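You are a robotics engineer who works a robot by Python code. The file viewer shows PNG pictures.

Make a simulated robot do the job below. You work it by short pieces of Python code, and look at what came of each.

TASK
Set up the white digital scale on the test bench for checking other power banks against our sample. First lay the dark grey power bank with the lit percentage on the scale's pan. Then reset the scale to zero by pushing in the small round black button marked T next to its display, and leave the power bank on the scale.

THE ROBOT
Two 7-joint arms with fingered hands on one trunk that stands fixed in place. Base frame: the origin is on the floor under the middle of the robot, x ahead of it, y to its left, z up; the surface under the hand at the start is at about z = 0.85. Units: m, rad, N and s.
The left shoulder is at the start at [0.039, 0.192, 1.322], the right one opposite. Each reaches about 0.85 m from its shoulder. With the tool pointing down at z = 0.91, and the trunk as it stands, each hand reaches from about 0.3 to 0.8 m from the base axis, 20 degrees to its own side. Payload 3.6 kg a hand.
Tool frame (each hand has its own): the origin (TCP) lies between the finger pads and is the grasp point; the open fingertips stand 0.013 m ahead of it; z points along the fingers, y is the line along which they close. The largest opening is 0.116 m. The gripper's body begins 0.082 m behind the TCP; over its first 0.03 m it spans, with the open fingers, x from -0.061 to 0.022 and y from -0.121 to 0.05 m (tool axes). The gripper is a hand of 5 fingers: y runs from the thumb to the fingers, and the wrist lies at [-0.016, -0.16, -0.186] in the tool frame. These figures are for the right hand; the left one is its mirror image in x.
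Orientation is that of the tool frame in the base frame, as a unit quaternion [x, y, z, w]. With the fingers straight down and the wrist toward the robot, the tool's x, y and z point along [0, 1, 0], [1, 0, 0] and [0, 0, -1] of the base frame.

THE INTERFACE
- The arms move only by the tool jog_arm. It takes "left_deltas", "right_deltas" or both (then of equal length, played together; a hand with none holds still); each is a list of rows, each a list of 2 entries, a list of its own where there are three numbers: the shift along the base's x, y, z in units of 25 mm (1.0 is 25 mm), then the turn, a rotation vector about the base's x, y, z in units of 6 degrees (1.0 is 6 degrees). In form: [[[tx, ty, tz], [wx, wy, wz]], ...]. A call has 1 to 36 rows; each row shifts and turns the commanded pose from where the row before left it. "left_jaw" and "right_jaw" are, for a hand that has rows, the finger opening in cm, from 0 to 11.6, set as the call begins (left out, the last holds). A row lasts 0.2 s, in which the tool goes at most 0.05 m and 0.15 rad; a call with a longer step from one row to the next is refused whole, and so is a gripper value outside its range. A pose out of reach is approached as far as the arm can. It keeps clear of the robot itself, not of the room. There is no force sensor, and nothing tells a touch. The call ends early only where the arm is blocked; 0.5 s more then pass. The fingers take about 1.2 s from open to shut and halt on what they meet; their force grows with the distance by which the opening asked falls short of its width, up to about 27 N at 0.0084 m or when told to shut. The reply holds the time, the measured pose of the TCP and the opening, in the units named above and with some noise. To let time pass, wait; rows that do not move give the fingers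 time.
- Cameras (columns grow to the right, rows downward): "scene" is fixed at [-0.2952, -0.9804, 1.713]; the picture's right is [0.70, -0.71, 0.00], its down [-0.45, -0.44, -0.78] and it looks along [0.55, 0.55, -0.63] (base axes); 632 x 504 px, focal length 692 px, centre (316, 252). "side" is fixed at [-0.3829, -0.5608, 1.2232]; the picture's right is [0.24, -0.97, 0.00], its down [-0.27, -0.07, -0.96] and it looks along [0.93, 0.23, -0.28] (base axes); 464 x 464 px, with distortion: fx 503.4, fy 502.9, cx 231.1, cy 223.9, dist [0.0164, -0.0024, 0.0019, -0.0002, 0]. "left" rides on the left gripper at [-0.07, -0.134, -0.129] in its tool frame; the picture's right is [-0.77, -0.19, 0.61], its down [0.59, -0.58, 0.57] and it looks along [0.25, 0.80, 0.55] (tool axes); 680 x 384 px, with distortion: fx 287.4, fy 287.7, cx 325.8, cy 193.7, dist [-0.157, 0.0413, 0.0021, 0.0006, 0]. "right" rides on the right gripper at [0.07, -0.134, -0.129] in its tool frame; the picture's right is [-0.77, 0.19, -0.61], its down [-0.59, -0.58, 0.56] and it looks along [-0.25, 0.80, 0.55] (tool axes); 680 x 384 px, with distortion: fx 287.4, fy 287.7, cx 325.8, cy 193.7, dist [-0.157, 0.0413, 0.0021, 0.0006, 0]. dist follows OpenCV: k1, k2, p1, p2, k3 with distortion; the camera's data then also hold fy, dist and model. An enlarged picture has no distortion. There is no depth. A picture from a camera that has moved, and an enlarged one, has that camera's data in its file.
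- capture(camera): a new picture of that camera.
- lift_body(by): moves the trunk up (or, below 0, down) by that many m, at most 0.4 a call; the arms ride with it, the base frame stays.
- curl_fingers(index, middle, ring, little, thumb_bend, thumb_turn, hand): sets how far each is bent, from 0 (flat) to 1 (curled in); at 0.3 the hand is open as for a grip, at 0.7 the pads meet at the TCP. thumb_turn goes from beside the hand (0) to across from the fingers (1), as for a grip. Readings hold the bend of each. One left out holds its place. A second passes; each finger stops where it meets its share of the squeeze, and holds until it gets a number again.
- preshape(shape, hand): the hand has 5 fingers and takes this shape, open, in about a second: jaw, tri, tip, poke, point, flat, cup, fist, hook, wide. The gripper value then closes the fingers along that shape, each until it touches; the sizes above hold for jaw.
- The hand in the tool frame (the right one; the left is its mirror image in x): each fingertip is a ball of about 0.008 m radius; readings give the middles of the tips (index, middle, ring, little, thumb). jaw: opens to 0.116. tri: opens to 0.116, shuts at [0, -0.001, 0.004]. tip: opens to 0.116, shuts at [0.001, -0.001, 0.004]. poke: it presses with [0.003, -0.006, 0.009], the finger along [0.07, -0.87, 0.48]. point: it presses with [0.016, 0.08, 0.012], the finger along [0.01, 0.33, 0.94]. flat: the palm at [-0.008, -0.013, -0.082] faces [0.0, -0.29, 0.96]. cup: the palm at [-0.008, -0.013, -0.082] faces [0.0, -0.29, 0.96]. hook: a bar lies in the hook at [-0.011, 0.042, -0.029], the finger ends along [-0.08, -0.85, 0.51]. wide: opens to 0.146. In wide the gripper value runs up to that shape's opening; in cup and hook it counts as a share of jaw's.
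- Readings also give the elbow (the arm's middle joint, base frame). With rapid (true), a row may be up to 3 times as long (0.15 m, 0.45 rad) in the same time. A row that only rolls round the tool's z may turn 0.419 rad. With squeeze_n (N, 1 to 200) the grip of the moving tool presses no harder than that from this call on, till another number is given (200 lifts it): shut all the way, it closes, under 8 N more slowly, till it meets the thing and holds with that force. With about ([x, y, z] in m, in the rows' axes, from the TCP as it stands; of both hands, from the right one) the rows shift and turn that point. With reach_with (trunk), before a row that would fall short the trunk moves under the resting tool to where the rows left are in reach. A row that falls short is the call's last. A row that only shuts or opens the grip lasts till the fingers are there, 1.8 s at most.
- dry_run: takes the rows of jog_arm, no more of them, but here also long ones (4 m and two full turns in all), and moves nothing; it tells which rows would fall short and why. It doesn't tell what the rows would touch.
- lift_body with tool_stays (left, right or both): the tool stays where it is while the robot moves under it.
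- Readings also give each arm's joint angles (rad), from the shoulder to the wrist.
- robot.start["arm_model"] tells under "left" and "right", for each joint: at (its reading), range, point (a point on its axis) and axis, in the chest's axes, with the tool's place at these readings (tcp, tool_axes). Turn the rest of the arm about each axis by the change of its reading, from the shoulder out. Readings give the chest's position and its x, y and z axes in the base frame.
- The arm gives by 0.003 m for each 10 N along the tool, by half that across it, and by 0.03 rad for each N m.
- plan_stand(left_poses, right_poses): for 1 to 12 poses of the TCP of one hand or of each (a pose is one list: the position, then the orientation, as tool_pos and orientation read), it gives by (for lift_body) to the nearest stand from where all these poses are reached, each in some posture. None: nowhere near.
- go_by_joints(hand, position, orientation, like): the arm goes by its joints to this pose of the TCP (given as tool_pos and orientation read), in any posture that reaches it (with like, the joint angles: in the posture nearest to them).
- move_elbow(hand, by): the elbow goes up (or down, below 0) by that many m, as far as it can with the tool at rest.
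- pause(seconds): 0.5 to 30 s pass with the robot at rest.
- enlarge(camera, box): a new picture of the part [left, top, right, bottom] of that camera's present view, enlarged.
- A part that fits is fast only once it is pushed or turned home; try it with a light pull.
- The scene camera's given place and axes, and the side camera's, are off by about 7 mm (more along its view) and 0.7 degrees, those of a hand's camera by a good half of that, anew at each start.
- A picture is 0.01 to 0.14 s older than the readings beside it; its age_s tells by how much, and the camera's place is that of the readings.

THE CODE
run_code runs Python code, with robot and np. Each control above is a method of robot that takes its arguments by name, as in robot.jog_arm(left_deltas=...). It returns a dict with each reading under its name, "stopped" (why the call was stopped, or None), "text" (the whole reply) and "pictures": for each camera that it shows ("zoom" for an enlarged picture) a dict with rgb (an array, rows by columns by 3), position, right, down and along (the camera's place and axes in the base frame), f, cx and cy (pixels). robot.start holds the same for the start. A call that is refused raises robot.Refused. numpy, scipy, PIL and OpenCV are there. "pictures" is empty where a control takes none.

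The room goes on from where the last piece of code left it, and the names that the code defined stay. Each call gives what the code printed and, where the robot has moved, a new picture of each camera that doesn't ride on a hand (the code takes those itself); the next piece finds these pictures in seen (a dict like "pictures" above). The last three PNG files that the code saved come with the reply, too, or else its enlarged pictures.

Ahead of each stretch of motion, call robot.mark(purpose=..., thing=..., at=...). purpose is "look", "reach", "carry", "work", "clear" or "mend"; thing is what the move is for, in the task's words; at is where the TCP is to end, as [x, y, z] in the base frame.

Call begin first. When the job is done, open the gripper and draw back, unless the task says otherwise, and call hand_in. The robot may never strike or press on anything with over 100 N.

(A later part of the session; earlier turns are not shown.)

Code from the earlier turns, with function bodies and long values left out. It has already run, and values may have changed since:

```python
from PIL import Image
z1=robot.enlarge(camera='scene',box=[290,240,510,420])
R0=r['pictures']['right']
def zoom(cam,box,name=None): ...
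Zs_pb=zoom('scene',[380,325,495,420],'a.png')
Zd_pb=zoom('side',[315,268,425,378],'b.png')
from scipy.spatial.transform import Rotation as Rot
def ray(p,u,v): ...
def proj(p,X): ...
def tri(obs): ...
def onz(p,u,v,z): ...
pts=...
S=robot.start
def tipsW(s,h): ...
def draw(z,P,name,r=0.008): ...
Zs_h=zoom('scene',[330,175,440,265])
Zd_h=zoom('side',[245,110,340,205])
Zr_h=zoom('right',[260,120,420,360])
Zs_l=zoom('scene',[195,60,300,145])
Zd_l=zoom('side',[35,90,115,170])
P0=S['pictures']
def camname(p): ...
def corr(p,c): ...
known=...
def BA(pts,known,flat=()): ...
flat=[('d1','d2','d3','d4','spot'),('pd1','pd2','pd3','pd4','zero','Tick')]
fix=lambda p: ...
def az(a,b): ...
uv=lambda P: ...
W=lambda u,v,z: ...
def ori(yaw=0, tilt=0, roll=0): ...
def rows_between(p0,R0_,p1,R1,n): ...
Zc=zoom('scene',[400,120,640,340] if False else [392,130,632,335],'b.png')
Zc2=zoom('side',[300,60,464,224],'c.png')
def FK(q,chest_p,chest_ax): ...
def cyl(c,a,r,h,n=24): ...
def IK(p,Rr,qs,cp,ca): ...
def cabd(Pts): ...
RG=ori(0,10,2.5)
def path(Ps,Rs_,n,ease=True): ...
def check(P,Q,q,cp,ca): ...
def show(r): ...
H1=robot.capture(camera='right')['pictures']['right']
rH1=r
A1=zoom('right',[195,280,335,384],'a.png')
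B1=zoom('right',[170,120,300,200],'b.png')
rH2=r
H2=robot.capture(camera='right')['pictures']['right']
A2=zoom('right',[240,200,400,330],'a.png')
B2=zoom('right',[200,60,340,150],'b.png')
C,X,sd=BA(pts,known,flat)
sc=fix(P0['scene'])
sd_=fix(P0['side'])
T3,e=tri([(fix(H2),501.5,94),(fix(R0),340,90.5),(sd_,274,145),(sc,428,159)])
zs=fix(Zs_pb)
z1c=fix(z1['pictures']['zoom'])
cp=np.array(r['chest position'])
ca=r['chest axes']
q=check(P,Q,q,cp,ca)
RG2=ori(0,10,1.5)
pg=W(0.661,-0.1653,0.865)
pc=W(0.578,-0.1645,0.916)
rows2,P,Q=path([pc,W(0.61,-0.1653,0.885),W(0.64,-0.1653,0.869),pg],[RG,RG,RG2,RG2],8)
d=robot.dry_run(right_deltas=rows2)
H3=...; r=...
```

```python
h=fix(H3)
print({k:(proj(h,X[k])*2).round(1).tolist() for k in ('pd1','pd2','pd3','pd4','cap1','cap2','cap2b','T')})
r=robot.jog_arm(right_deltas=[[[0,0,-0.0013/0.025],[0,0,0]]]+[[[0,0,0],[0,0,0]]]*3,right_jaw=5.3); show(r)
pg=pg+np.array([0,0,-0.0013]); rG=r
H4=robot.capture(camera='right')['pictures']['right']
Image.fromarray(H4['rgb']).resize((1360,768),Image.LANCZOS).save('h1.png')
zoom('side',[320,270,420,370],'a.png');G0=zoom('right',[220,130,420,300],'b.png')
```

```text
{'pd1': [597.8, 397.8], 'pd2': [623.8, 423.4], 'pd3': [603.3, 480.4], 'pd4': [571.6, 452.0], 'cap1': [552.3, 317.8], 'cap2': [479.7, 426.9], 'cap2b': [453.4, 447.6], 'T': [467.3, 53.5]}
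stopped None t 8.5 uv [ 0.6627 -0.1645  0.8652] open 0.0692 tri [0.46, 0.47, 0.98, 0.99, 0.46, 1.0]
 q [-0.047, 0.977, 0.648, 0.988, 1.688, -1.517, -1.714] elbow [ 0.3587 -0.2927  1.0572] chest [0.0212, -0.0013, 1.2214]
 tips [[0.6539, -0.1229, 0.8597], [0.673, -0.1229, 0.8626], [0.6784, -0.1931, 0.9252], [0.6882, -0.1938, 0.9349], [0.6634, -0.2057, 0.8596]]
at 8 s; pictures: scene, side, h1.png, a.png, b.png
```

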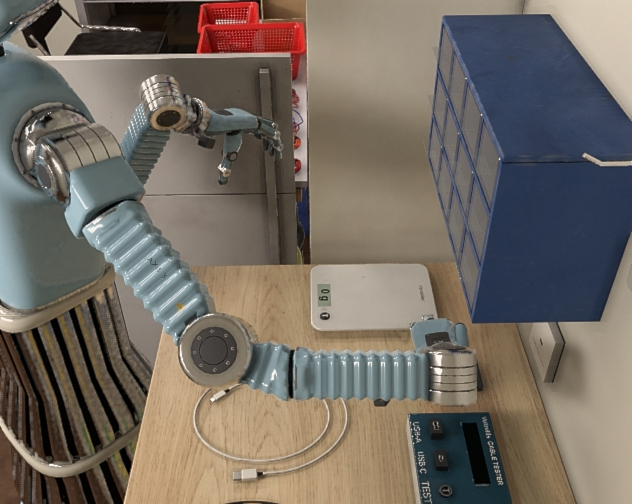

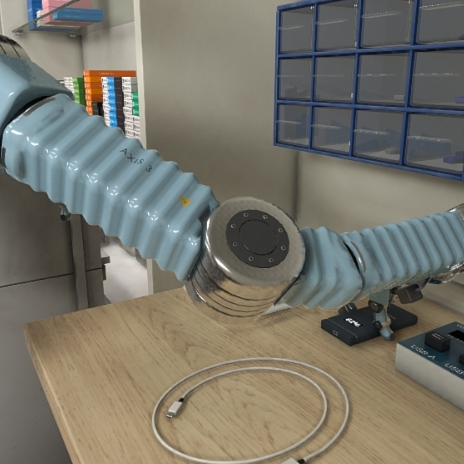

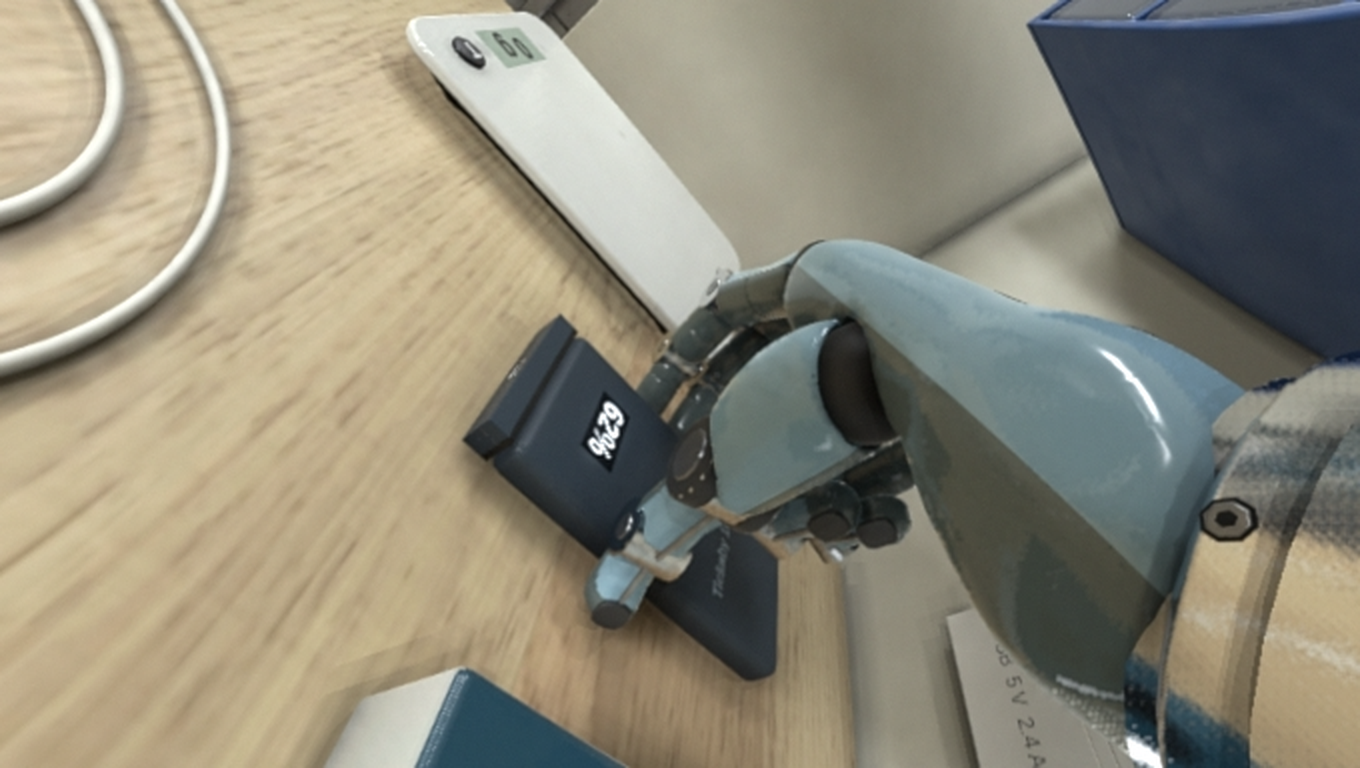

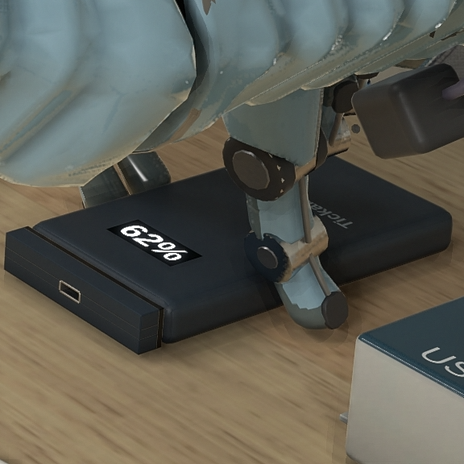

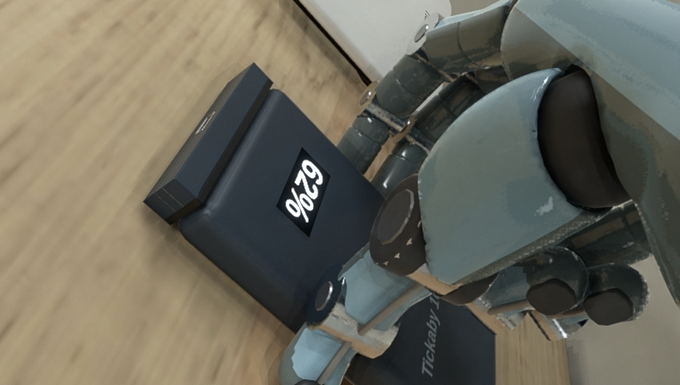

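```python
robot.mark(purpose='carry',thing='dark grey power bank',at=list(map(float,W(0.592,0.0155,0.881))))
pl=W(0.622,-0.160,0.892)
rows3,P,Q=path([pg,W(0.657,-0.1653,0.871),W(0.64,-0.164,0.882),pl],[RG2]*4,6)
check(P,Q,np.array(r['right_joint angles']),cp,ca)
r=robot.jog_arm(right_deltas=rows3); show(r)
H5=robot.capture(camera='right')['pictures']['right']
Image.fromarray(H5['rgb']).resize((1360,768),Image.LANCZOS).save('h1.png')
zoom('side',[280,250,410,370],'a.png');G1=zoom('right',[220,130,420,300],'b.png')
```

```text
wrist clearance [0.027 0.022 0.017 0.017 0.024 0.032 0.037] [-0.22  0.92  0.74  1.29  1.72 -1.5  -1.55]
stopped None t 10.0 uv [ 0.622  -0.1605  0.8923] open 0.0531 tri [0.52, 0.52, 0.95, 0.96, 0.51, 1.0]
 q [-0.222, 0.916, 0.745, 1.302, 1.717, -1.503, -1.546] elbow [ 0.3166 -0.3249  1.0501] chest [0.0211, -0.0013, 1.2214]
 tips [[0.6139, -0.1265, 0.8864], [0.633, -0.127, 0.8912], [0.6378, -0.1882, 0.9475], [0.6483, -0.191, 0.9565], [0.624, -0.1948, 0.8863]]
at 10 s; pictures: scene, side, h1.png, a.png, b.png
```

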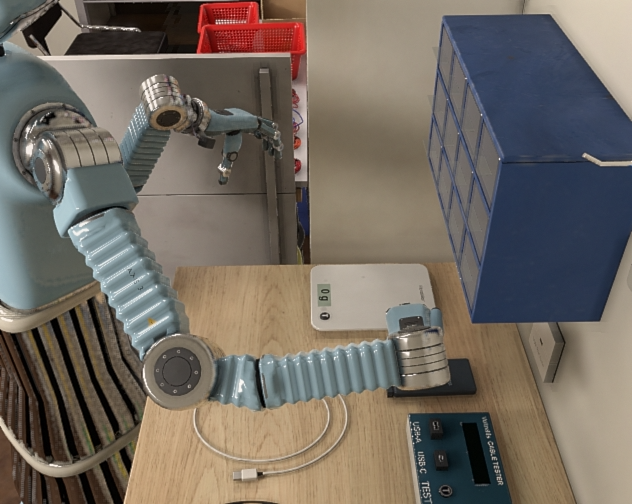

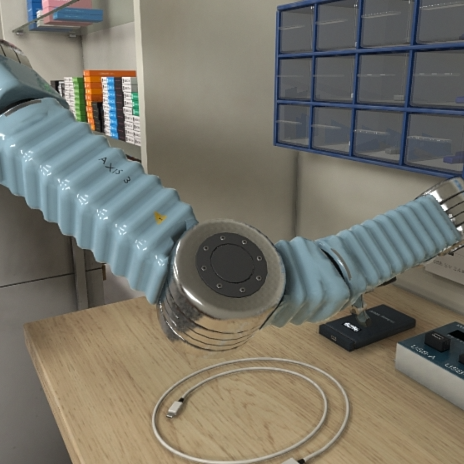

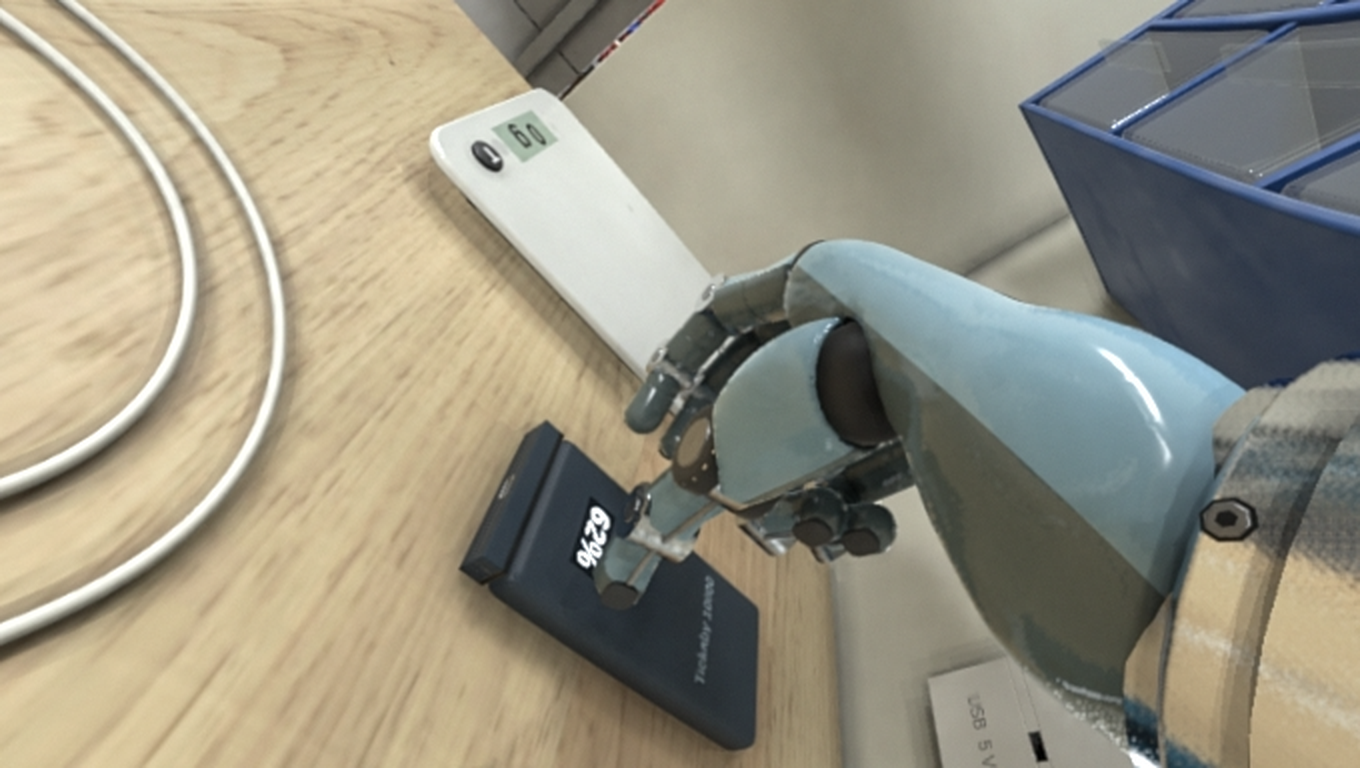

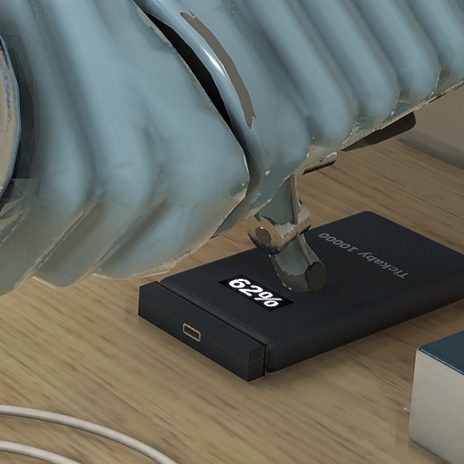

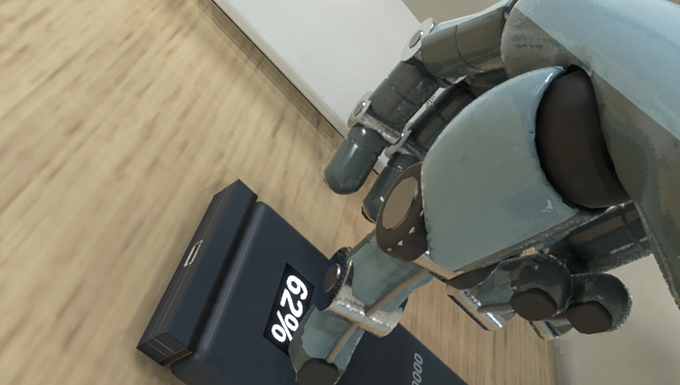

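```python
r5=r
Td=zoom('side',[325,270,405,350],'a.png'); Tr=zoom('right',[270,160,430,320],'b.png')
A5=zoom('right',[215,200,400,384],'c.png')
print(r['right_fingertips'], rG['right_fingertips'], rH2['right_fingertips'])
for z in (Td,Tr): print([proj(fix(z),t).round(1) for t in tipsW(r,'right')])
```

```text
[[0.009, 0.0339, 0.0052], [-0.0107, 0.0334, 0.0038], [-0.0253, -0.0265, -0.0522], [-0.0372, -0.0291, -0.0593], [-0.0009, -0.0345, 0.0054]] [[0.0097, 0.0415, 0.005], [-0.0096, 0.0415, 0.0055], [-0.026, -0.0271, -0.057], [-0.0374, -0.0276, -0.0649], [0.0004, -0.0413, 0.0045]] [[0.0089, 0.0541, 0.0048], [-0.009, 0.0547, 0.0058], [-0.0252, -0.0267, -0.0505], [-0.0372, -0.0285, -0.0609], [-0.0001, -0.0552, 0.0047]]
[array([  7.9, 191.5]), array([ 65., 160.]), array([260.6,  36.3]), array([302.4,  -2.3]), array([221.4, 284.7])]
[array([270.6, 111.2]), array([316.6, 142.9]), array([480., 222.]), array([540.9, 244.6]), array([246.7, 292.7])]
at 10 s; pictures: a.png, b.png, c.png
```

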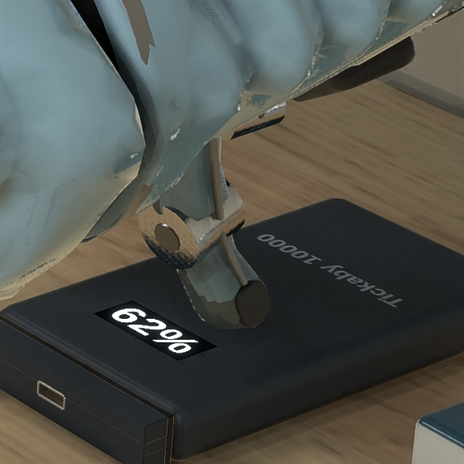

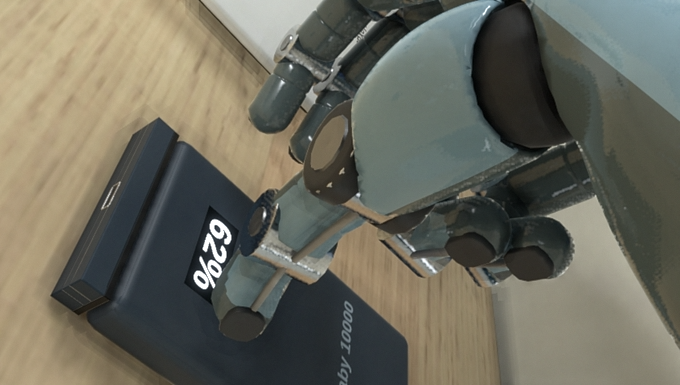

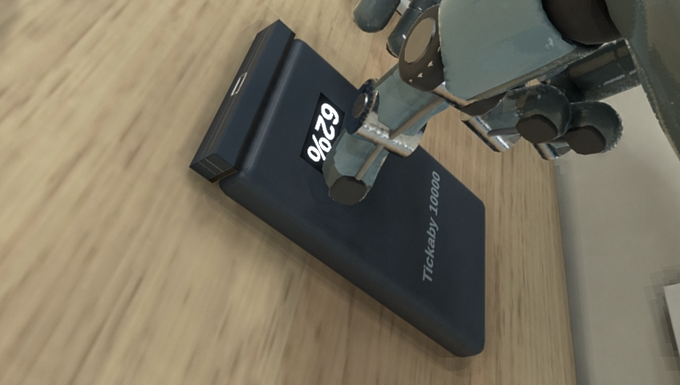

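```python
def totool(s,Xw): return Rot.from_quat(s['right_orientation']).inv().apply(Xw-np.array(s['right_tool_pos']))
for n,a,b in (('IP',(166,237),(259,219)),('nail',(252,302),(242,322))):
    Xw,e=tri([(fix(Td),*a),(fix(Tr),*b)]); print(n,totool(r5,Xw),e)
def onx(p,s,u,v,x):
    o,d=ray(fix(p),u,v); o2=totool(s,o); d2=Rot.from_quat(s['right_orientation']).inv().apply(d); return o2+d2*(x-o2[0])/d2[0]
for nm,p,s,ip,mcp,nail in (('116',R0,S,(612,612),(683,507),(590,693)),('93',H1,rH1,(619,550),(686,466),(604,648)),('69',H4,rG,(627,526),(690,455),(611,613)),('53',H5,r5,(636,503),(691,443),(619,594))):
    a=onx(p,s,ip[0]/2,ip[1]/2,0.0115); m=onx(p,s,mcp[0]/2,mcp[1]/2,0.014); t=np.array(s['right_fingertips'][4])
    print(nm,'IP',a,'MCP',m,'nail',onx(p,s,nail[0]/2,nail[1]/2,0.0),'tip',t,'flare',np.degrees(np.arctan2(a[1]-t[1],t[2]-a[2])).round(1))
# index DIP from the start pictures of the left hand (mirror image)
for n,a,b in (('L index DIP',(506,243),(420,270)),('L index PIP',(480,161),(404,171)),('L thumb IP',(165,384),(177,318)),('L thumb MCP',(203,282),(212,206))):
    Xw,e=tri([(fix(Zs_l),*a),(fix(Zd_l),*b)]); print(n,Rot.from_quat(S['left_orientation']).inv().apply(Xw-np.array(S['left_tool_pos'])),e)
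print(S['left_fingertips'])
a5=fix(A5)
for n,(a,b,z) in {'pd1':(320,93,.8642),'pd4':(301,154,.8642),'cap1':(281,19,.8635),'cap2':(206,157,.8635),'cap2b':(190,167,.85),'zero':(436,177,.8642),'Tick':(428,277,.8642)}.items(): print(n,uv(onz(a5,a,b,z)),uv(X[n]))
td=fix(Td)
for n,(a,b,z) in {'pd1':(95,313,.8642),'pd2':(132,300,.8642),'pd3':(215,345,.8642),'pd4':(178,360,.8642),'zero':(265,239,.8642),'Tick':(392,300,.8642)}.items(): print(n,uv(onz(td,a,b,z)),uv(X[n]))
```

```text
IP [ 0.0092 -0.026  -0.0098] [0.0008, 0.0008]
nail [-0.0033 -0.0416  0.0079] [0.0005, 0.0005]
116 IP [ 0.0115 -0.0657 -0.0218] MCP [ 0.014  -0.0487 -0.0468] nail [ 0.     -0.0752  0.0002] tip [-0.0004 -0.0664  0.003 ] flare 1.6
93 IP [ 0.0115 -0.0435 -0.0124] MCP [ 0.014  -0.0328 -0.0412] nail [ 0.     -0.062   0.0031] tip [-0.0001 -0.0552  0.0047] flare 34.5
69 IP [ 0.0115 -0.0342 -0.0112] MCP [ 0.014  -0.0279 -0.0406] nail [ 0.     -0.0499  0.0064] tip [ 0.0004 -0.0413  0.0045] flare 24.4
53 IP [ 0.0115 -0.0281 -0.0154] MCP [ 0.014  -0.0246 -0.042 ] nail [ 0.     -0.0454  0.0019] tip [-0.0009 -0.0345  0.0054] flare 17.1
L index DIP [-0.017   0.0696 -0.0162] [0.0002, 0.0002]
L index PIP [-0.0198  0.058  -0.0493] [0.0, 0.0]
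L thumb IP [-0.0103 -0.065  -0.0175] [0.0002, 0.0002]
L thumb MCP [-0.0163 -0.0514 -0.048 ] [0.0, 0.0]
[[-0.0096, 0.0664, 0.005], [0.01, 0.0664, 0.0042], [0.0281, 0.0659, 0.0002], [0.0445, 0.065, -0.0198], [0.0005, -0.0666, 0.0037]]
pd1 [ 0.6172 -0.1574  0.8642] [ 0.6302 -0.1501  0.8641]
pd4 [ 0.6185 -0.1858  0.8642] [ 0.6294 -0.1803  0.8641]
cap1 [ 0.5888 -0.1405  0.8635] [ 0.6011 -0.1333  0.8628]
cap2 [ 0.5883 -0.2085  0.8635] [ 0.6013 -0.1975  0.8633]
cap2b [ 0.5905 -0.2055  0.85  ] [ 0.6015 -0.1973  0.8497]
zero [ 0.6888 -0.1476  0.8642] [ 0.7009 -0.1424  0.864 ]
Tick [ 0.6905 -0.1919  0.8642] [ 0.7009 -0.1876  0.8642]
pd1 [ 0.617  -0.1587  0.8642] [ 0.6302 -0.1501  0.8641]
pd2 [ 0.6302 -0.1582  0.8642] [ 0.6438 -0.1503  0.8642]
pd3 [ 0.6313 -0.1873  0.8642] [ 0.6436 -0.1801  0.8642]
pd4 [ 0.6177 -0.1883  0.8642] [ 0.6294 -0.1803  0.8641]
zero [ 0.6863 -0.1501  0.8642] [ 0.7009 -0.1424  0.864 ]
Tick [ 0.6886 -0.1931  0.8642] [ 0.7009 -0.1876  0.8642]
at 10 s; pictures: none, as the robot has not moved
```

```python
robot.mark(purpose='mend',thing='dark grey power bank',at=list(map(float,W(0.652,-0.148,0.863))))
r=robot.curl_fingers(thumb_bend=0.3,hand='right'); show(r); r6=r; print(r['right_fingertips'])
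H6=robot.capture(camera='right')['pictures']['right']
Image.fromarray(H6['rgb']).resize((1360,768),Image.LANCZOS).save('h1.png')
Td2=zoom('side',[315,255,425,365],'a.png'); Tr2=zoom('right',[215,200,400,384],'b.png')
```

```text
stopped None t 11.3 uv [ 0.6222 -0.1603  0.892 ] open 0.0911 fingers [0.52, 0.52, 0.95, 0.96, 0.37, 1.0]
 q [-0.218, 0.918, 0.744, 1.297, 1.719, -1.506, -1.548] elbow [ 0.3189 -0.3229  1.0509] chest [0.0213, -0.0014, 1.2214]
 tips [[0.614, -0.1262, 0.8862], [0.6332, -0.1267, 0.891], [0.638, -0.1881, 0.9471], [0.6485, -0.1909, 0.9562], [0.6265, -0.2315, 0.8894]]
[[0.009, 0.0339, 0.0052], [-0.0107, 0.0334, 0.0038], [-0.0253, -0.0265, -0.0522], [-0.0372, -0.0291, -0.0593], [-0.0036, -0.0713, 0.0014]]
at 11 s; pictures: scene, side, h1.png, a.png, b.png
```

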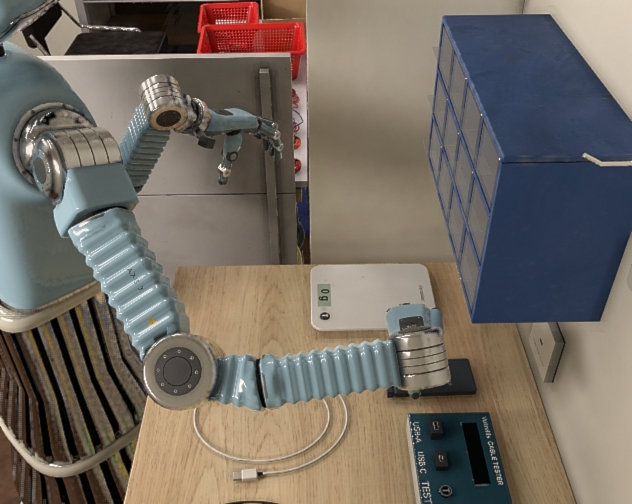

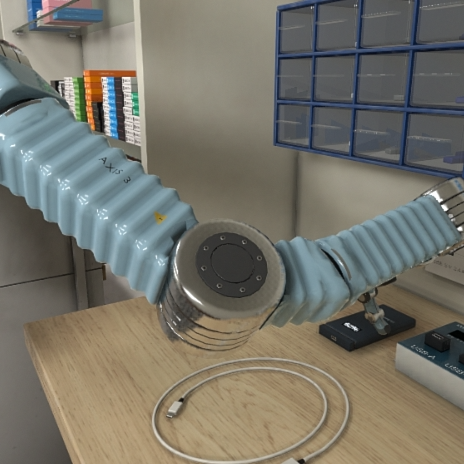

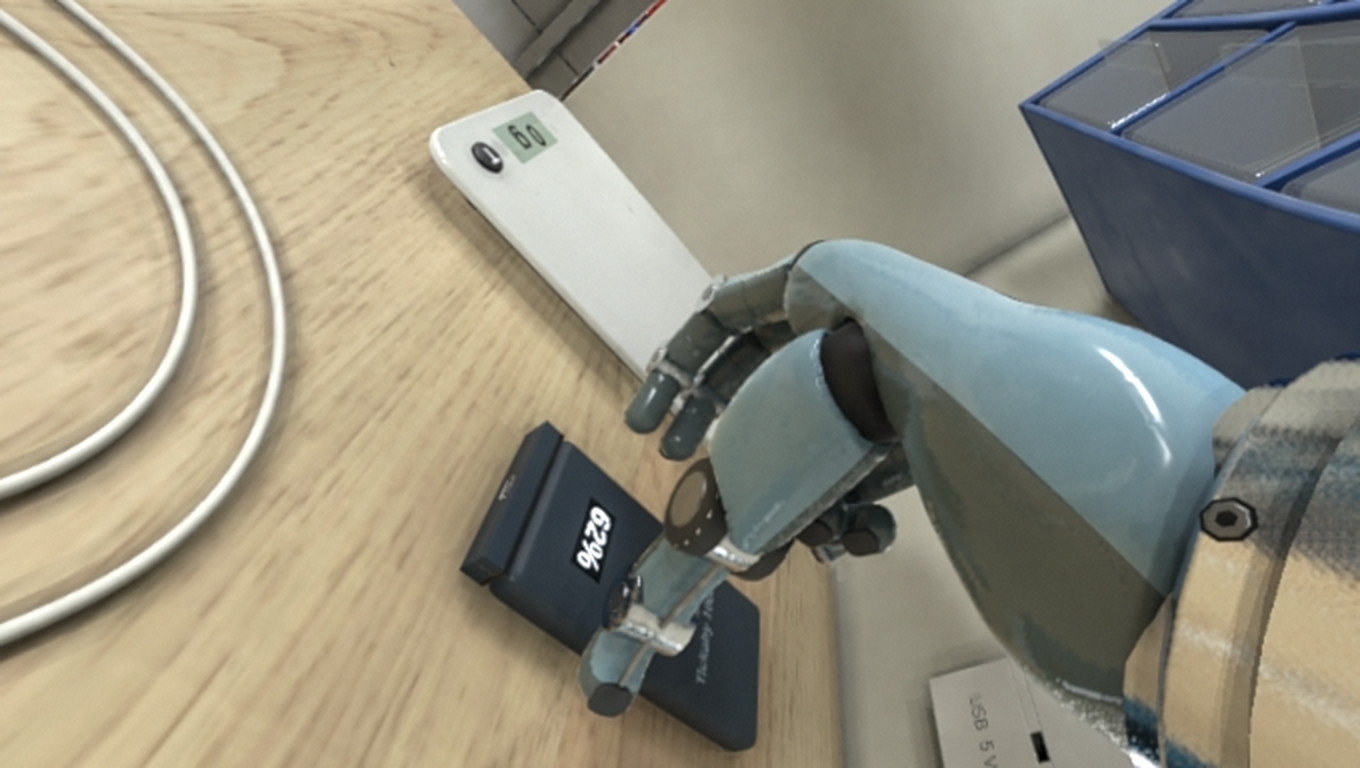

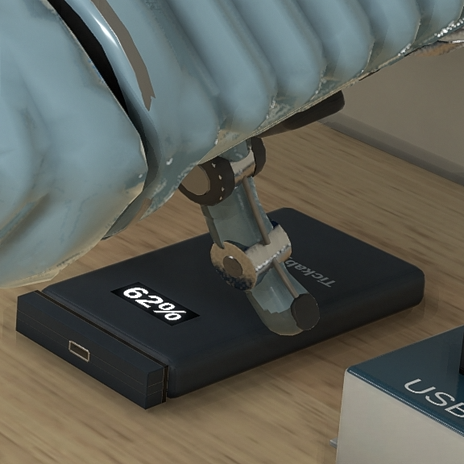

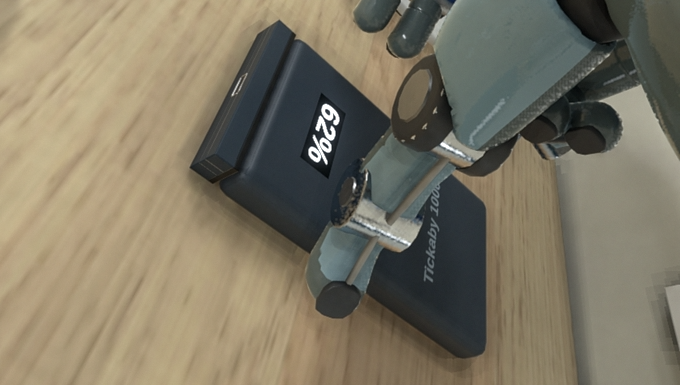

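```python
for n,a,b in (('IP',(232,266),(347,192)),('nail',(306,312),(338,300)),('MCP',(196,179),(413,96))):
    Xw,e=tri([(fix(Td2),*a),(fix(Tr2),*b)]); print(n,totool(r6,Xw),e)
for n,obs in (('IP',[(fix(Zs_h),133,370),(fix(Zr_h),284,292)]),):
    pass
print('start nail',totool(S,tri([(fix(Zs_h),84,446),(fix(Zd_h),154,408),(fix(Zr_h),265,361)])[0]))
print('start IP (+x disc) on x=.0105',onx(Zr_h,S,284,292,0.0105),'MCP',onx(Zr_h,S,340,210,0.015))
print('start IP (-x disc) on x=-.0105',onx(Zs_h,S,134,370,-0.0105),'MCP',onx(Zs_h,S,175,245,-0.015))
a=Image.fromarray(R0['rgb'][140:384,250:480]).resize((690,732),Image.LANCZOS); b=Image.fromarray(H6['rgb'][140:384,250:480]).resize((690,732),Image.LANCZOS)
im=Image.new('RGB',(1380,732)); im.paste(a,(0,0)); im.paste(b,(690,0)); im.save('a.png')
print(r6['text'])
```

```text
IP [ 0.0051 -0.0546 -0.0094] [0.0001, 0.0001]
nail [-0.0084 -0.0735  0.0055] [0.0001, 0.0001]
MCP [ 0.0122 -0.0466 -0.0433] [0.0008, 0.0008]
start nail [-0.0015 -0.0746  0.0041]
start IP (+x disc) on x=.0105 [ 0.0105 -0.065  -0.0192] MCP [ 0.015  -0.0519 -0.0485]
start IP (-x disc) on x=-.0105 [-0.0105 -0.0655 -0.0211] MCP [-0.015  -0.0562 -0.0584]
time: 11.3
left_tool_pos: [0.4266, -0.0764, 0.9967]
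left_orientation: [0.707, 0.707, 0.001, -0.001]
left_opening: 0.1159
left_shape: jaw
left_bend: [0.3, 0.3, 0.3, 0.3, 0.3, 0.98]
left_fingertips: [[-0.0096, 0.0664, 0.005], [0.01, 0.0664, 0.0042], [0.0281, 0.0659, 0.0002], [0.0445, 0.065, -0.0198], [0.0005, -0.0666, 0.0037]]
left_joint angles: [0.552, -0.175, -0.731, 2.169, -0.499, -2.007, 0.593]
left_elbow: [0.196, 0.1035, 0.9565]
right_tool_pos: [0.3218, -0.5561, 0.892]
right_orientation: [0.383, 0.919, -0.022, 0.087]
right_opening: 0.0911
right_shape: fingers
right_bend: [0.52, 0.52, 0.95, 0.96, 0.37, 1.0]
right_fingertips: [[0.009, 0.0339, 0.0052], [-0.0107, 0.0334, 0.0038], [-0.0253, -0.0265, -0.0522], [-0.0372, -0.0291, -0.0593], [-0.0036, -0.0713, 0.0014]]
right_joint angles: [-0.218, 0.918, 0.744, 1.297, 1.719, -1.506, -1.548]
right_elbow: [-0.0068, -0.4538, 1.0509]
trunk travel left (down, up): [-0.412, 0.35]
chest position: [0.0213, -0.0014, 1.2214]
chest axes: [[0.9975, 0.0001, -0.0712], [0.0, 1.0, 0.0006], [0.0712, -0.0006, 0.9975]]
at 11 s; pictures: a.png
```

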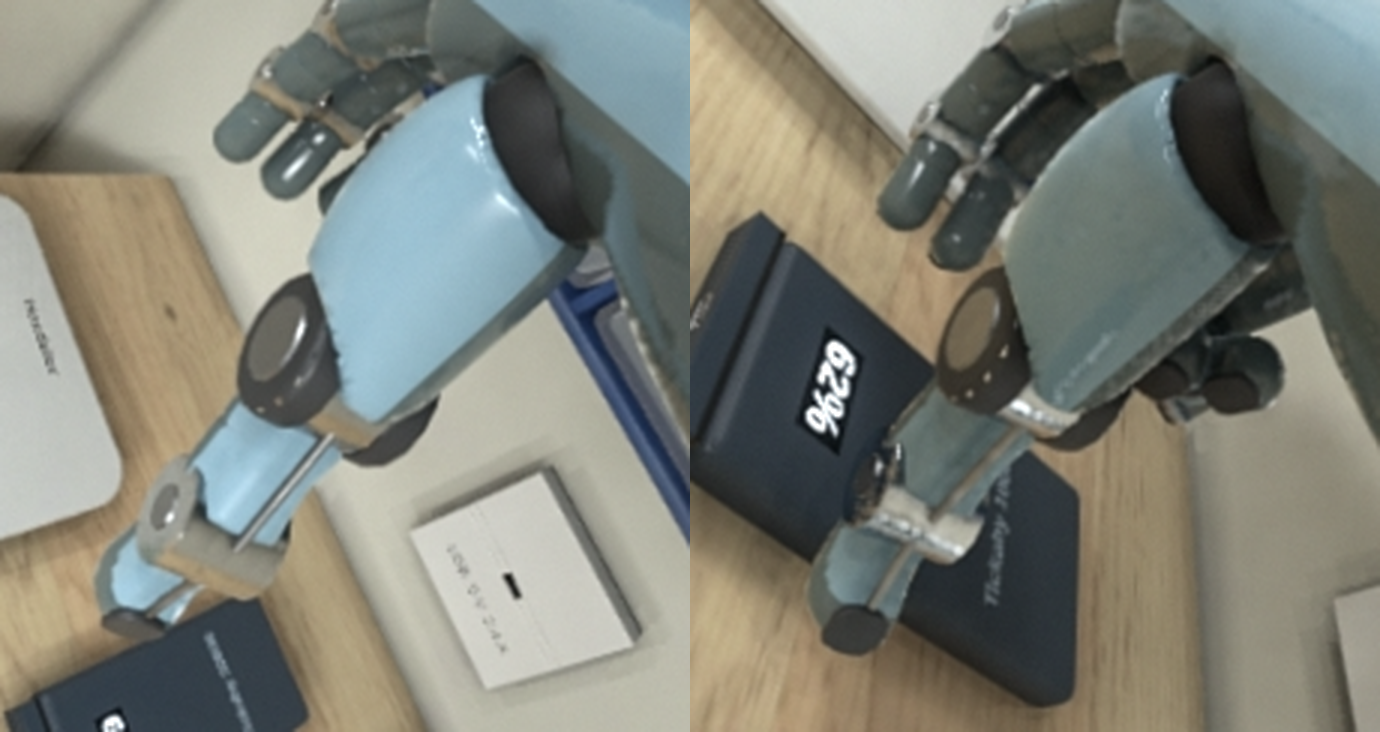

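```python
r=robot.curl_fingers(index=0.23,middle=0.23,thumb_bend=0.66,hand='right'); show(r); r7=r; print(r['right_fingertips'])
H7=robot.capture(camera='right')['pictures']['right']
Image.fromarray(H7['rgb']).resize((1360,768),Image.LANCZOS).save('h1.png')
Td3=zoom('side',[300,255,410,365],'a.png'); Tr3=zoom('right',[250,120,450,300],'b.png')
for z in (Td3,Tr3): print([proj(fix(z),t).round(1) for t in tipsW(r,'right')])
```

```text
stopped None t 12.6 uv [ 0.6222 -0.1603  0.8919] open 0.0791 fingers [0.3, 0.28, 0.95, 0.96, 0.62, 1.0]
 q [-0.218, 0.918, 0.744, 1.297, 1.719, -1.504, -1.548] elbow [ 0.3189 -0.3229  1.0509] chest [0.0213, -0.0014, 1.2214]
 tips [[0.6145, -0.0942, 0.8911], [0.6329, -0.0894, 0.8935], [0.6381, -0.1881, 0.947], [0.6486, -0.1909, 0.956], [0.6224, -0.1879, 0.884]]
[[0.0077, 0.066, 0.0012], [-0.0108, 0.0708, 0.0021], [-0.0253, -0.0265, -0.0522], [-0.0372, -0.0291, -0.0593], [0.0012, -0.0278, 0.0071]]
[array([ 56.3, 159.2]), array([ 85.9, 138.7]), array([294.9,  90.5]), array([325.3,  62.5]), array([247.7, 269.4])]
[array([299.9, 134. ]), array([332.6, 154.4]), array([461.1, 281. ]), array([515. , 300.9]), array([251.5, 324.5])]
at 13 s; pictures: scene, side, h1.png, a.png, b.png
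```

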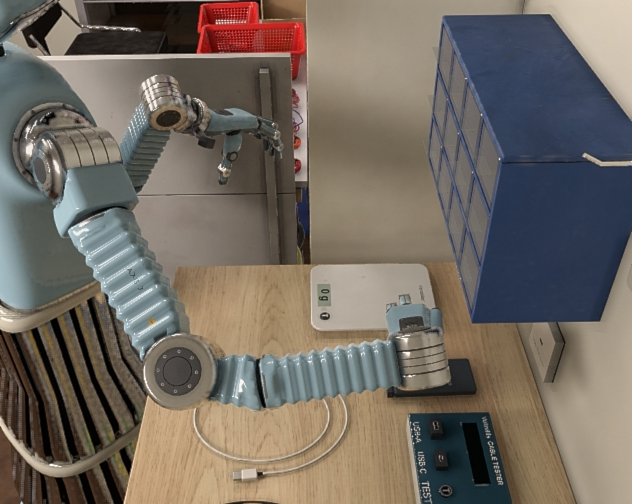

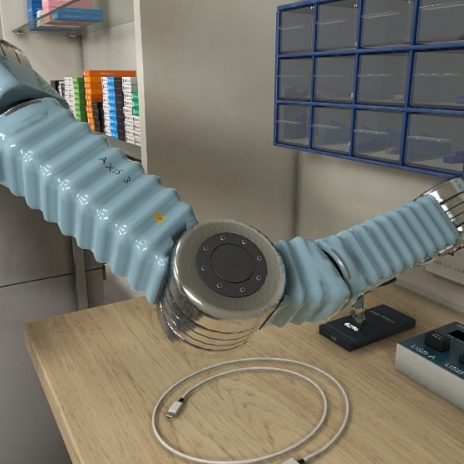

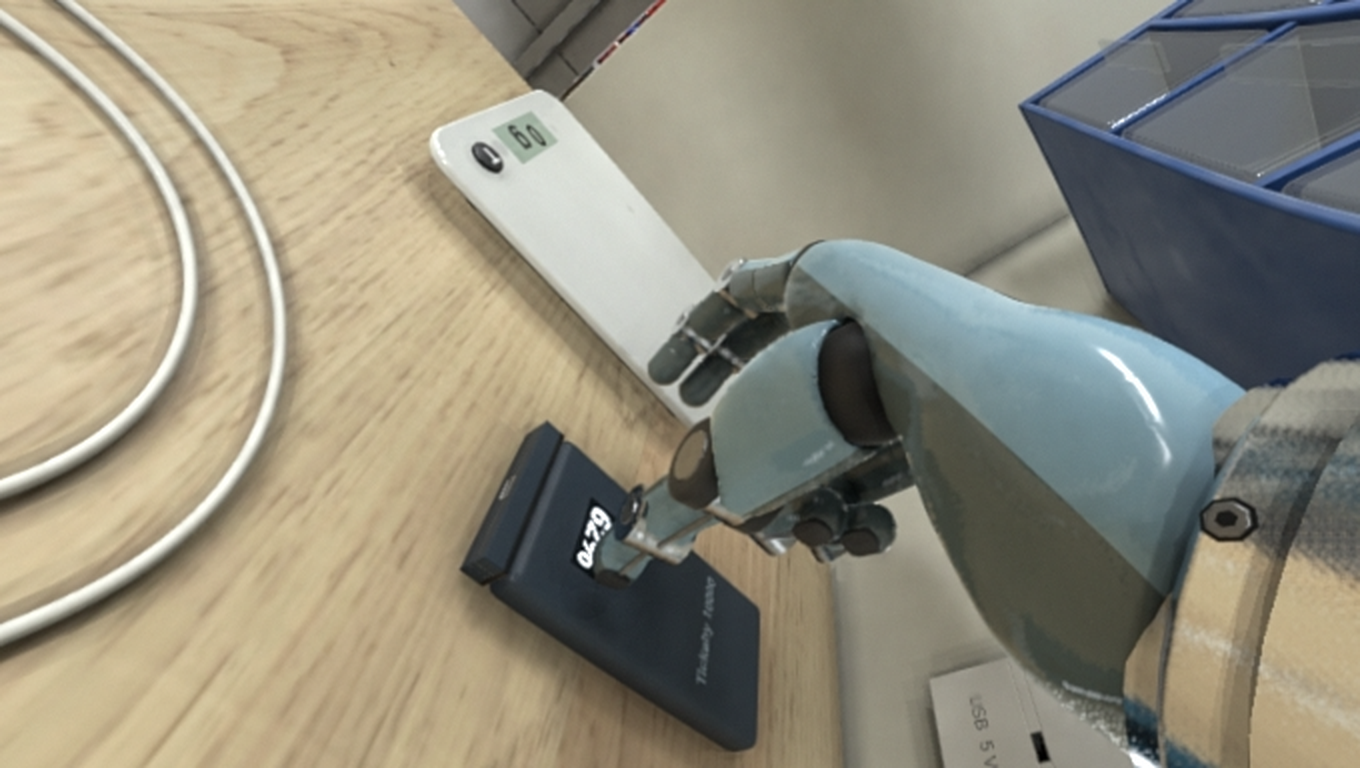

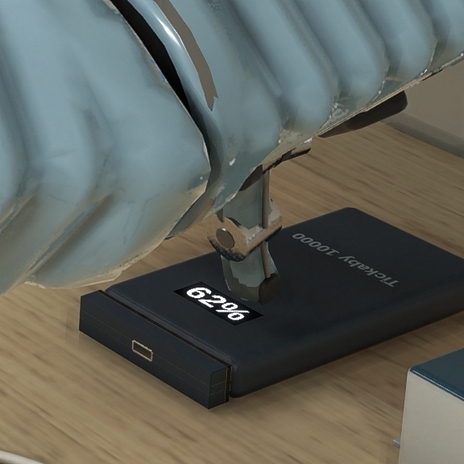

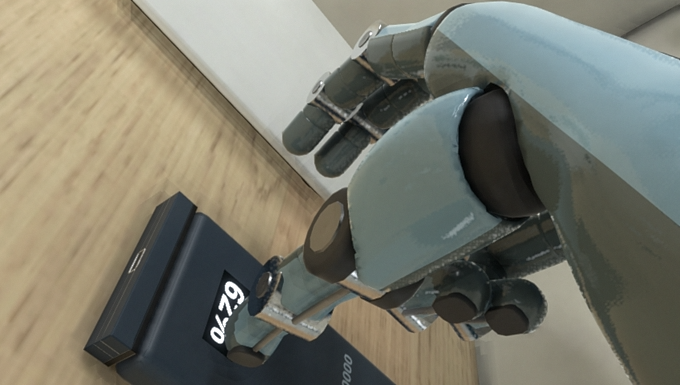

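```python
Xw,e=tri([(fix(Td3),225,239),(fix(Tr3),262,285)]); print('IP',totool(r7,Xw),e,'tip',r7['right_fingertips'][4])
Xw,e=tri([(fix(Td3),265,291),(fix(Tr3),243,357)]); print('nail',totool(r7,Xw),e)
print('index DIP',onx(Tr3,r7,318,87,0.017),'PIP',onx(Tr3,r7,364,39,0.019))
# bank pose from the scene picture (far end) and hand / side pictures
Zs2=zoom('scene',[375,335,490,420],'a.png')
t2=fix(Tr2); d2=fix(Td2); d3=fix(Td3)
for n,(a,b) in {'pd1':(320,93),'pd2':(345,113),'pd3':(328,178),'pd4':(301,155)}.items(): print(n,uv(onz(t2,a,b,.8642)))
for n,(a,b) in {'pd1':(111,292),'pd2':(139,282),'pd3':(200,315),'pd4':(172,325)}.items(): print(n,uv(onz(d2,a,b,.8642)))
print('near bottom edge side',uv(onz(d2,175,397,.851)),uv(onz(d2,418,304,.851)))
print('near bottom edge hand',uv(onz(t2,228,195,.852)),uv(onz(t2,455,355,.852)))
zd=fix(Zd_pb); print('before, side',uv(onz(zd,185,321,.851)),uv(onz(zd,428,237,.851)))
```

```text
IP [ 0.0087 -0.0258 -0.0077] [0.0001, 0.0001] tip [0.0012, -0.0278, 0.0071]
nail [-0.0035 -0.0316  0.0166] [0.0007, 0.0007]
index DIP [ 0.017   0.0649 -0.0222] PIP [ 0.019   0.0593 -0.0519]
pd1 [ 0.618  -0.1576  0.8642]
pd2 [ 0.6321 -0.1565  0.8642]
pd3 [ 0.6332 -0.1866  0.8642]
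pd4 [ 0.6194 -0.1864  0.8642]
pd1 [ 0.6165 -0.1592  0.8642]
pd2 [ 0.6303 -0.1586  0.8642]
pd3 [ 0.6314 -0.1879  0.8642]
pd4 [ 0.618  -0.1882  0.8642]
near bottom edge side [ 0.6016 -0.2079  0.851 ] [ 0.7241 -0.2049  0.851 ]
near bottom edge hand [ 0.6062 -0.2068  0.852 ] [ 0.7255 -0.2033  0.852 ]
before, side [ 0.6144 -0.1992  0.851 ] [ 0.7349 -0.2003  0.851 ]
at 13 s; pictures: a.png
```

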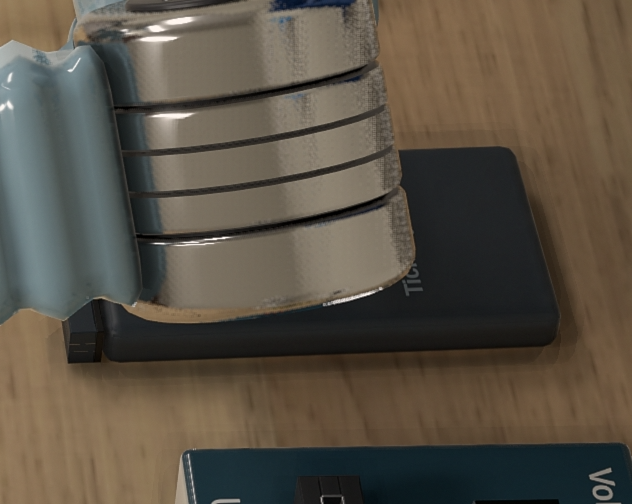

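```python
RG3=ori(1.8,4,-3)
pg2=W(0.653,-0.1937,0.8635)
print([uv(pg2+RG3.apply(t)) for t in np.array(r7['right_fingertips'])[[0,1,4]]])
rows4,P,Q=path([pl,W(0.634,-0.189,0.885),W(0.647,-0.1937,0.873),pg2],[RG2,ori(1.2,6,-1.5),RG3,RG3],7)
check(P,Q,np.array(r['right_joint angles']),cp,ca)
print(np.array([uv(p+q_.apply(r7['right_fingertips'][4])) for p,q_ in zip(P,Q)]))
d=robot.dry_run(right_deltas=rows4); print(d['text'])
if 'every row is in reach' in d['text']:
    r=robot.jog_arm(right_deltas=rows4); show(r); r8=r
    print((Rot.from_quat(r['right_orientation'])*RG3.inv()).as_rotvec())
    H8=robot.capture(camera='right')['pictures']['right']
    Image.fromarray(H8['rgb']).resize((1360,768),Image.LANCZOS).save('h1.png')
    zoom('side',[320,280,410,370],'a.png');zoom('right',[220,130,420,300],'b.png')
```

```text
[array([ 0.6436, -0.1281,  0.8583]), array([ 0.662 , -0.1228,  0.8585]), array([ 0.6531, -0.2218,  0.8578])]
wrist clearance [0.037 0.034 0.029 0.023 0.017 0.018 0.024 0.029] [ 0.    1.06  0.58  0.84  1.66 -1.61 -1.72]
[[ 0.6222 -0.1876  0.8841]
 [ 0.623  -0.1936  0.8841]
 [ 0.6253 -0.2023  0.8833]
 [ 0.6295 -0.2112  0.8811]
 [ 0.6355 -0.2182  0.8777]
 [ 0.6433 -0.2211  0.8713]
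 [ 0.6495 -0.2221  0.8639]
 [ 0.6531 -0.2218  0.8578]]
every row is in reach
right fingertips at the last pose, as now bent (base frame): [[0.36, -0.548, 0.859], [0.376, -0.557, 0.859], [0.32, -0.633, 0.919], [0.326, -0.642, 0.928], [0.301, -0.62, 0.858]]
stopped None t 14.5 uv [ 0.6543 -0.1941  0.8639] open 0.0894 fingers [0.23, 0.23, 0.95, 0.96, 0.7, 1.0]
 q [-0.007, 1.061, 0.588, 0.859, 1.662, -1.606, -1.712] elbow [ 0.3759 -0.2939  1.0824] chest [0.0211, -0.0012, 1.2214]
 tips [[0.643, -0.1146, 0.8598], [0.6628, -0.1119, 0.8575], [0.6764, -0.2171, 0.9191], [0.6878, -0.219, 0.9272], [0.6552, -0.2188, 0.8576]]
[-0.0024 -0.002  -0.0005]
at 14 s; pictures: scene, side, h1.png, a.png, b.png
```

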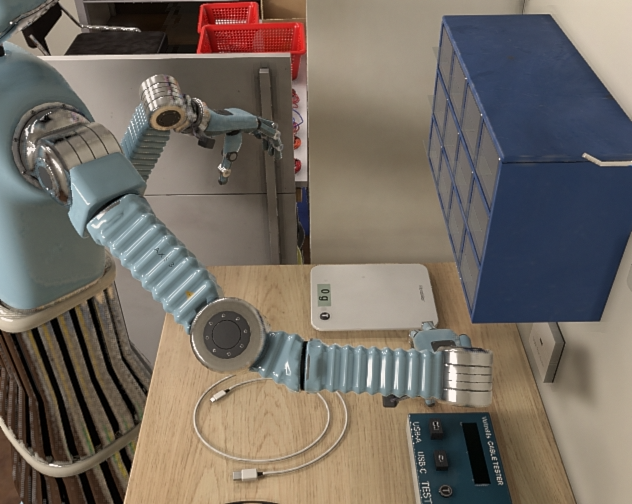

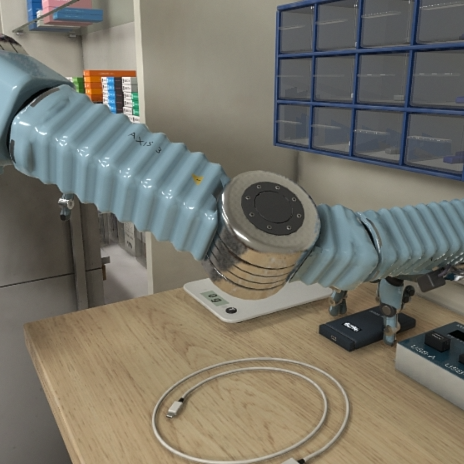

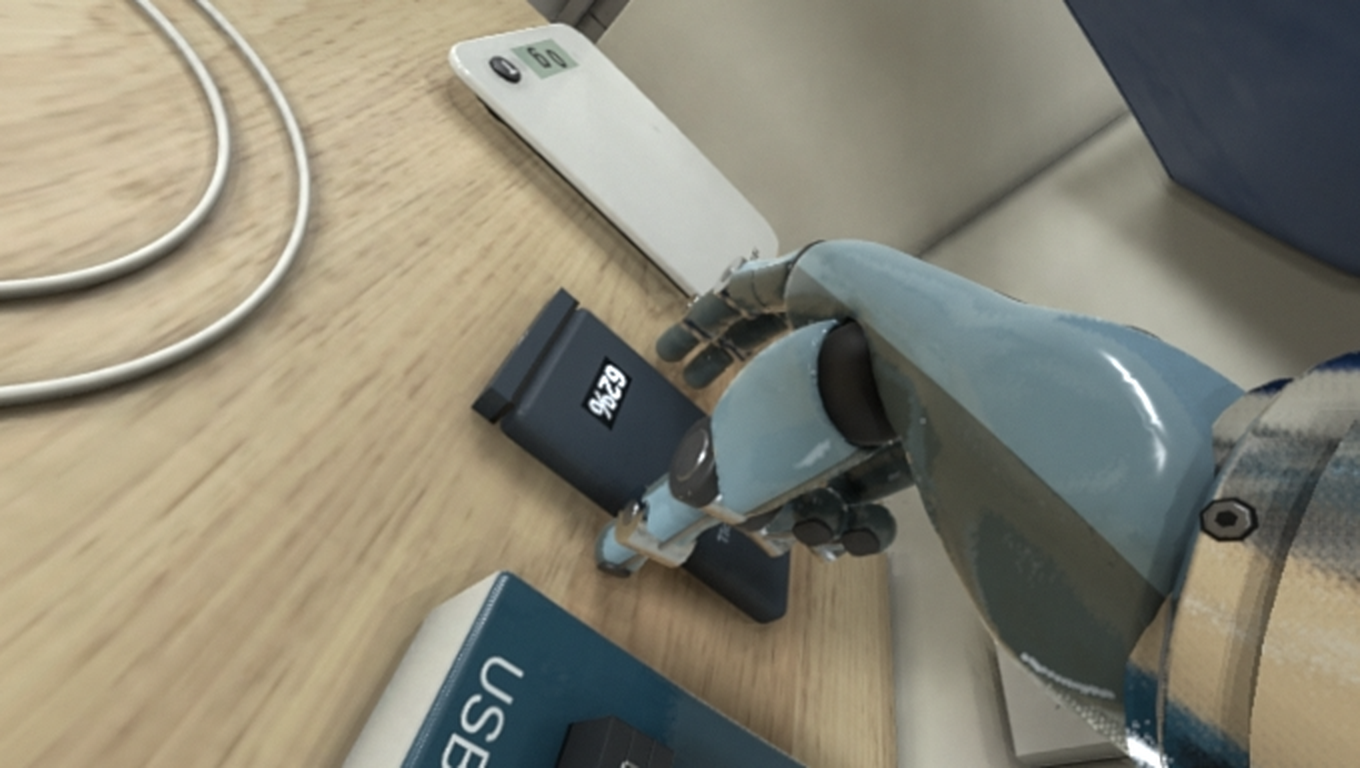

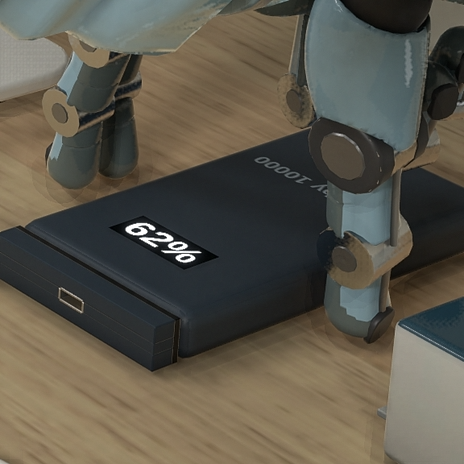

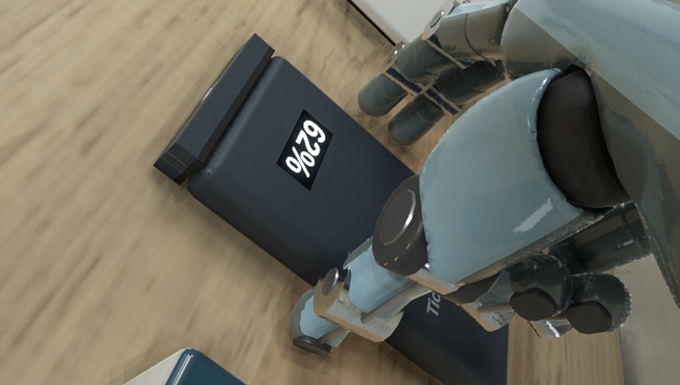

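```python
print(r['right_fingertips'])
r=robot.curl_fingers(index=0.55,middle=0.55,hand='right'); show(r); r9=r; print(r['right_fingertips'])
H9=robot.capture(camera='right')['pictures']['right']
Image.fromarray(H9['rgb']).resize((1360,768),Image.LANCZOS).save('h1.png')
zoom('side',[320,280,410,370],'a.png');G2=zoom('right',[220,130,420,300],'b.png')
```

```text
[[0.0091, 0.0798, -0.0008], [-0.0105, 0.0821, 0.0029], [-0.0253, -0.0265, -0.0522], [-0.0372, -0.0291, -0.0593], [0.0003, -0.0244, 0.0076]]
stopped None t 15.8 uv [ 0.6534 -0.1869  0.8706] open 0.0692 fingers [0.39, 0.41, 0.95, 0.96, 0.69, 1.0]
 q [-0.003, 1.061, 0.597, 0.852, 1.679, -1.614, -1.714] elbow [ 0.3746 -0.2922  1.0801] chest [0.0209, 0.0005, 1.2211]
 tips [[0.6421, -0.1357, 0.858], [0.6642, -0.1368, 0.8587], [0.6753, -0.2113, 0.9253], [0.6867, -0.2134, 0.9333], [0.6555, -0.2187, 0.8639]]
[[0.0108, 0.0517, 0.0104], [-0.0112, 0.0501, 0.0114], [-0.0253, -0.0265, -0.0522], [-0.0372, -0.0291, -0.0593], [-0.0007, -0.0317, 0.0077]]
at 16 s; pictures: scene, side, h1.png, a.png, b.png
```

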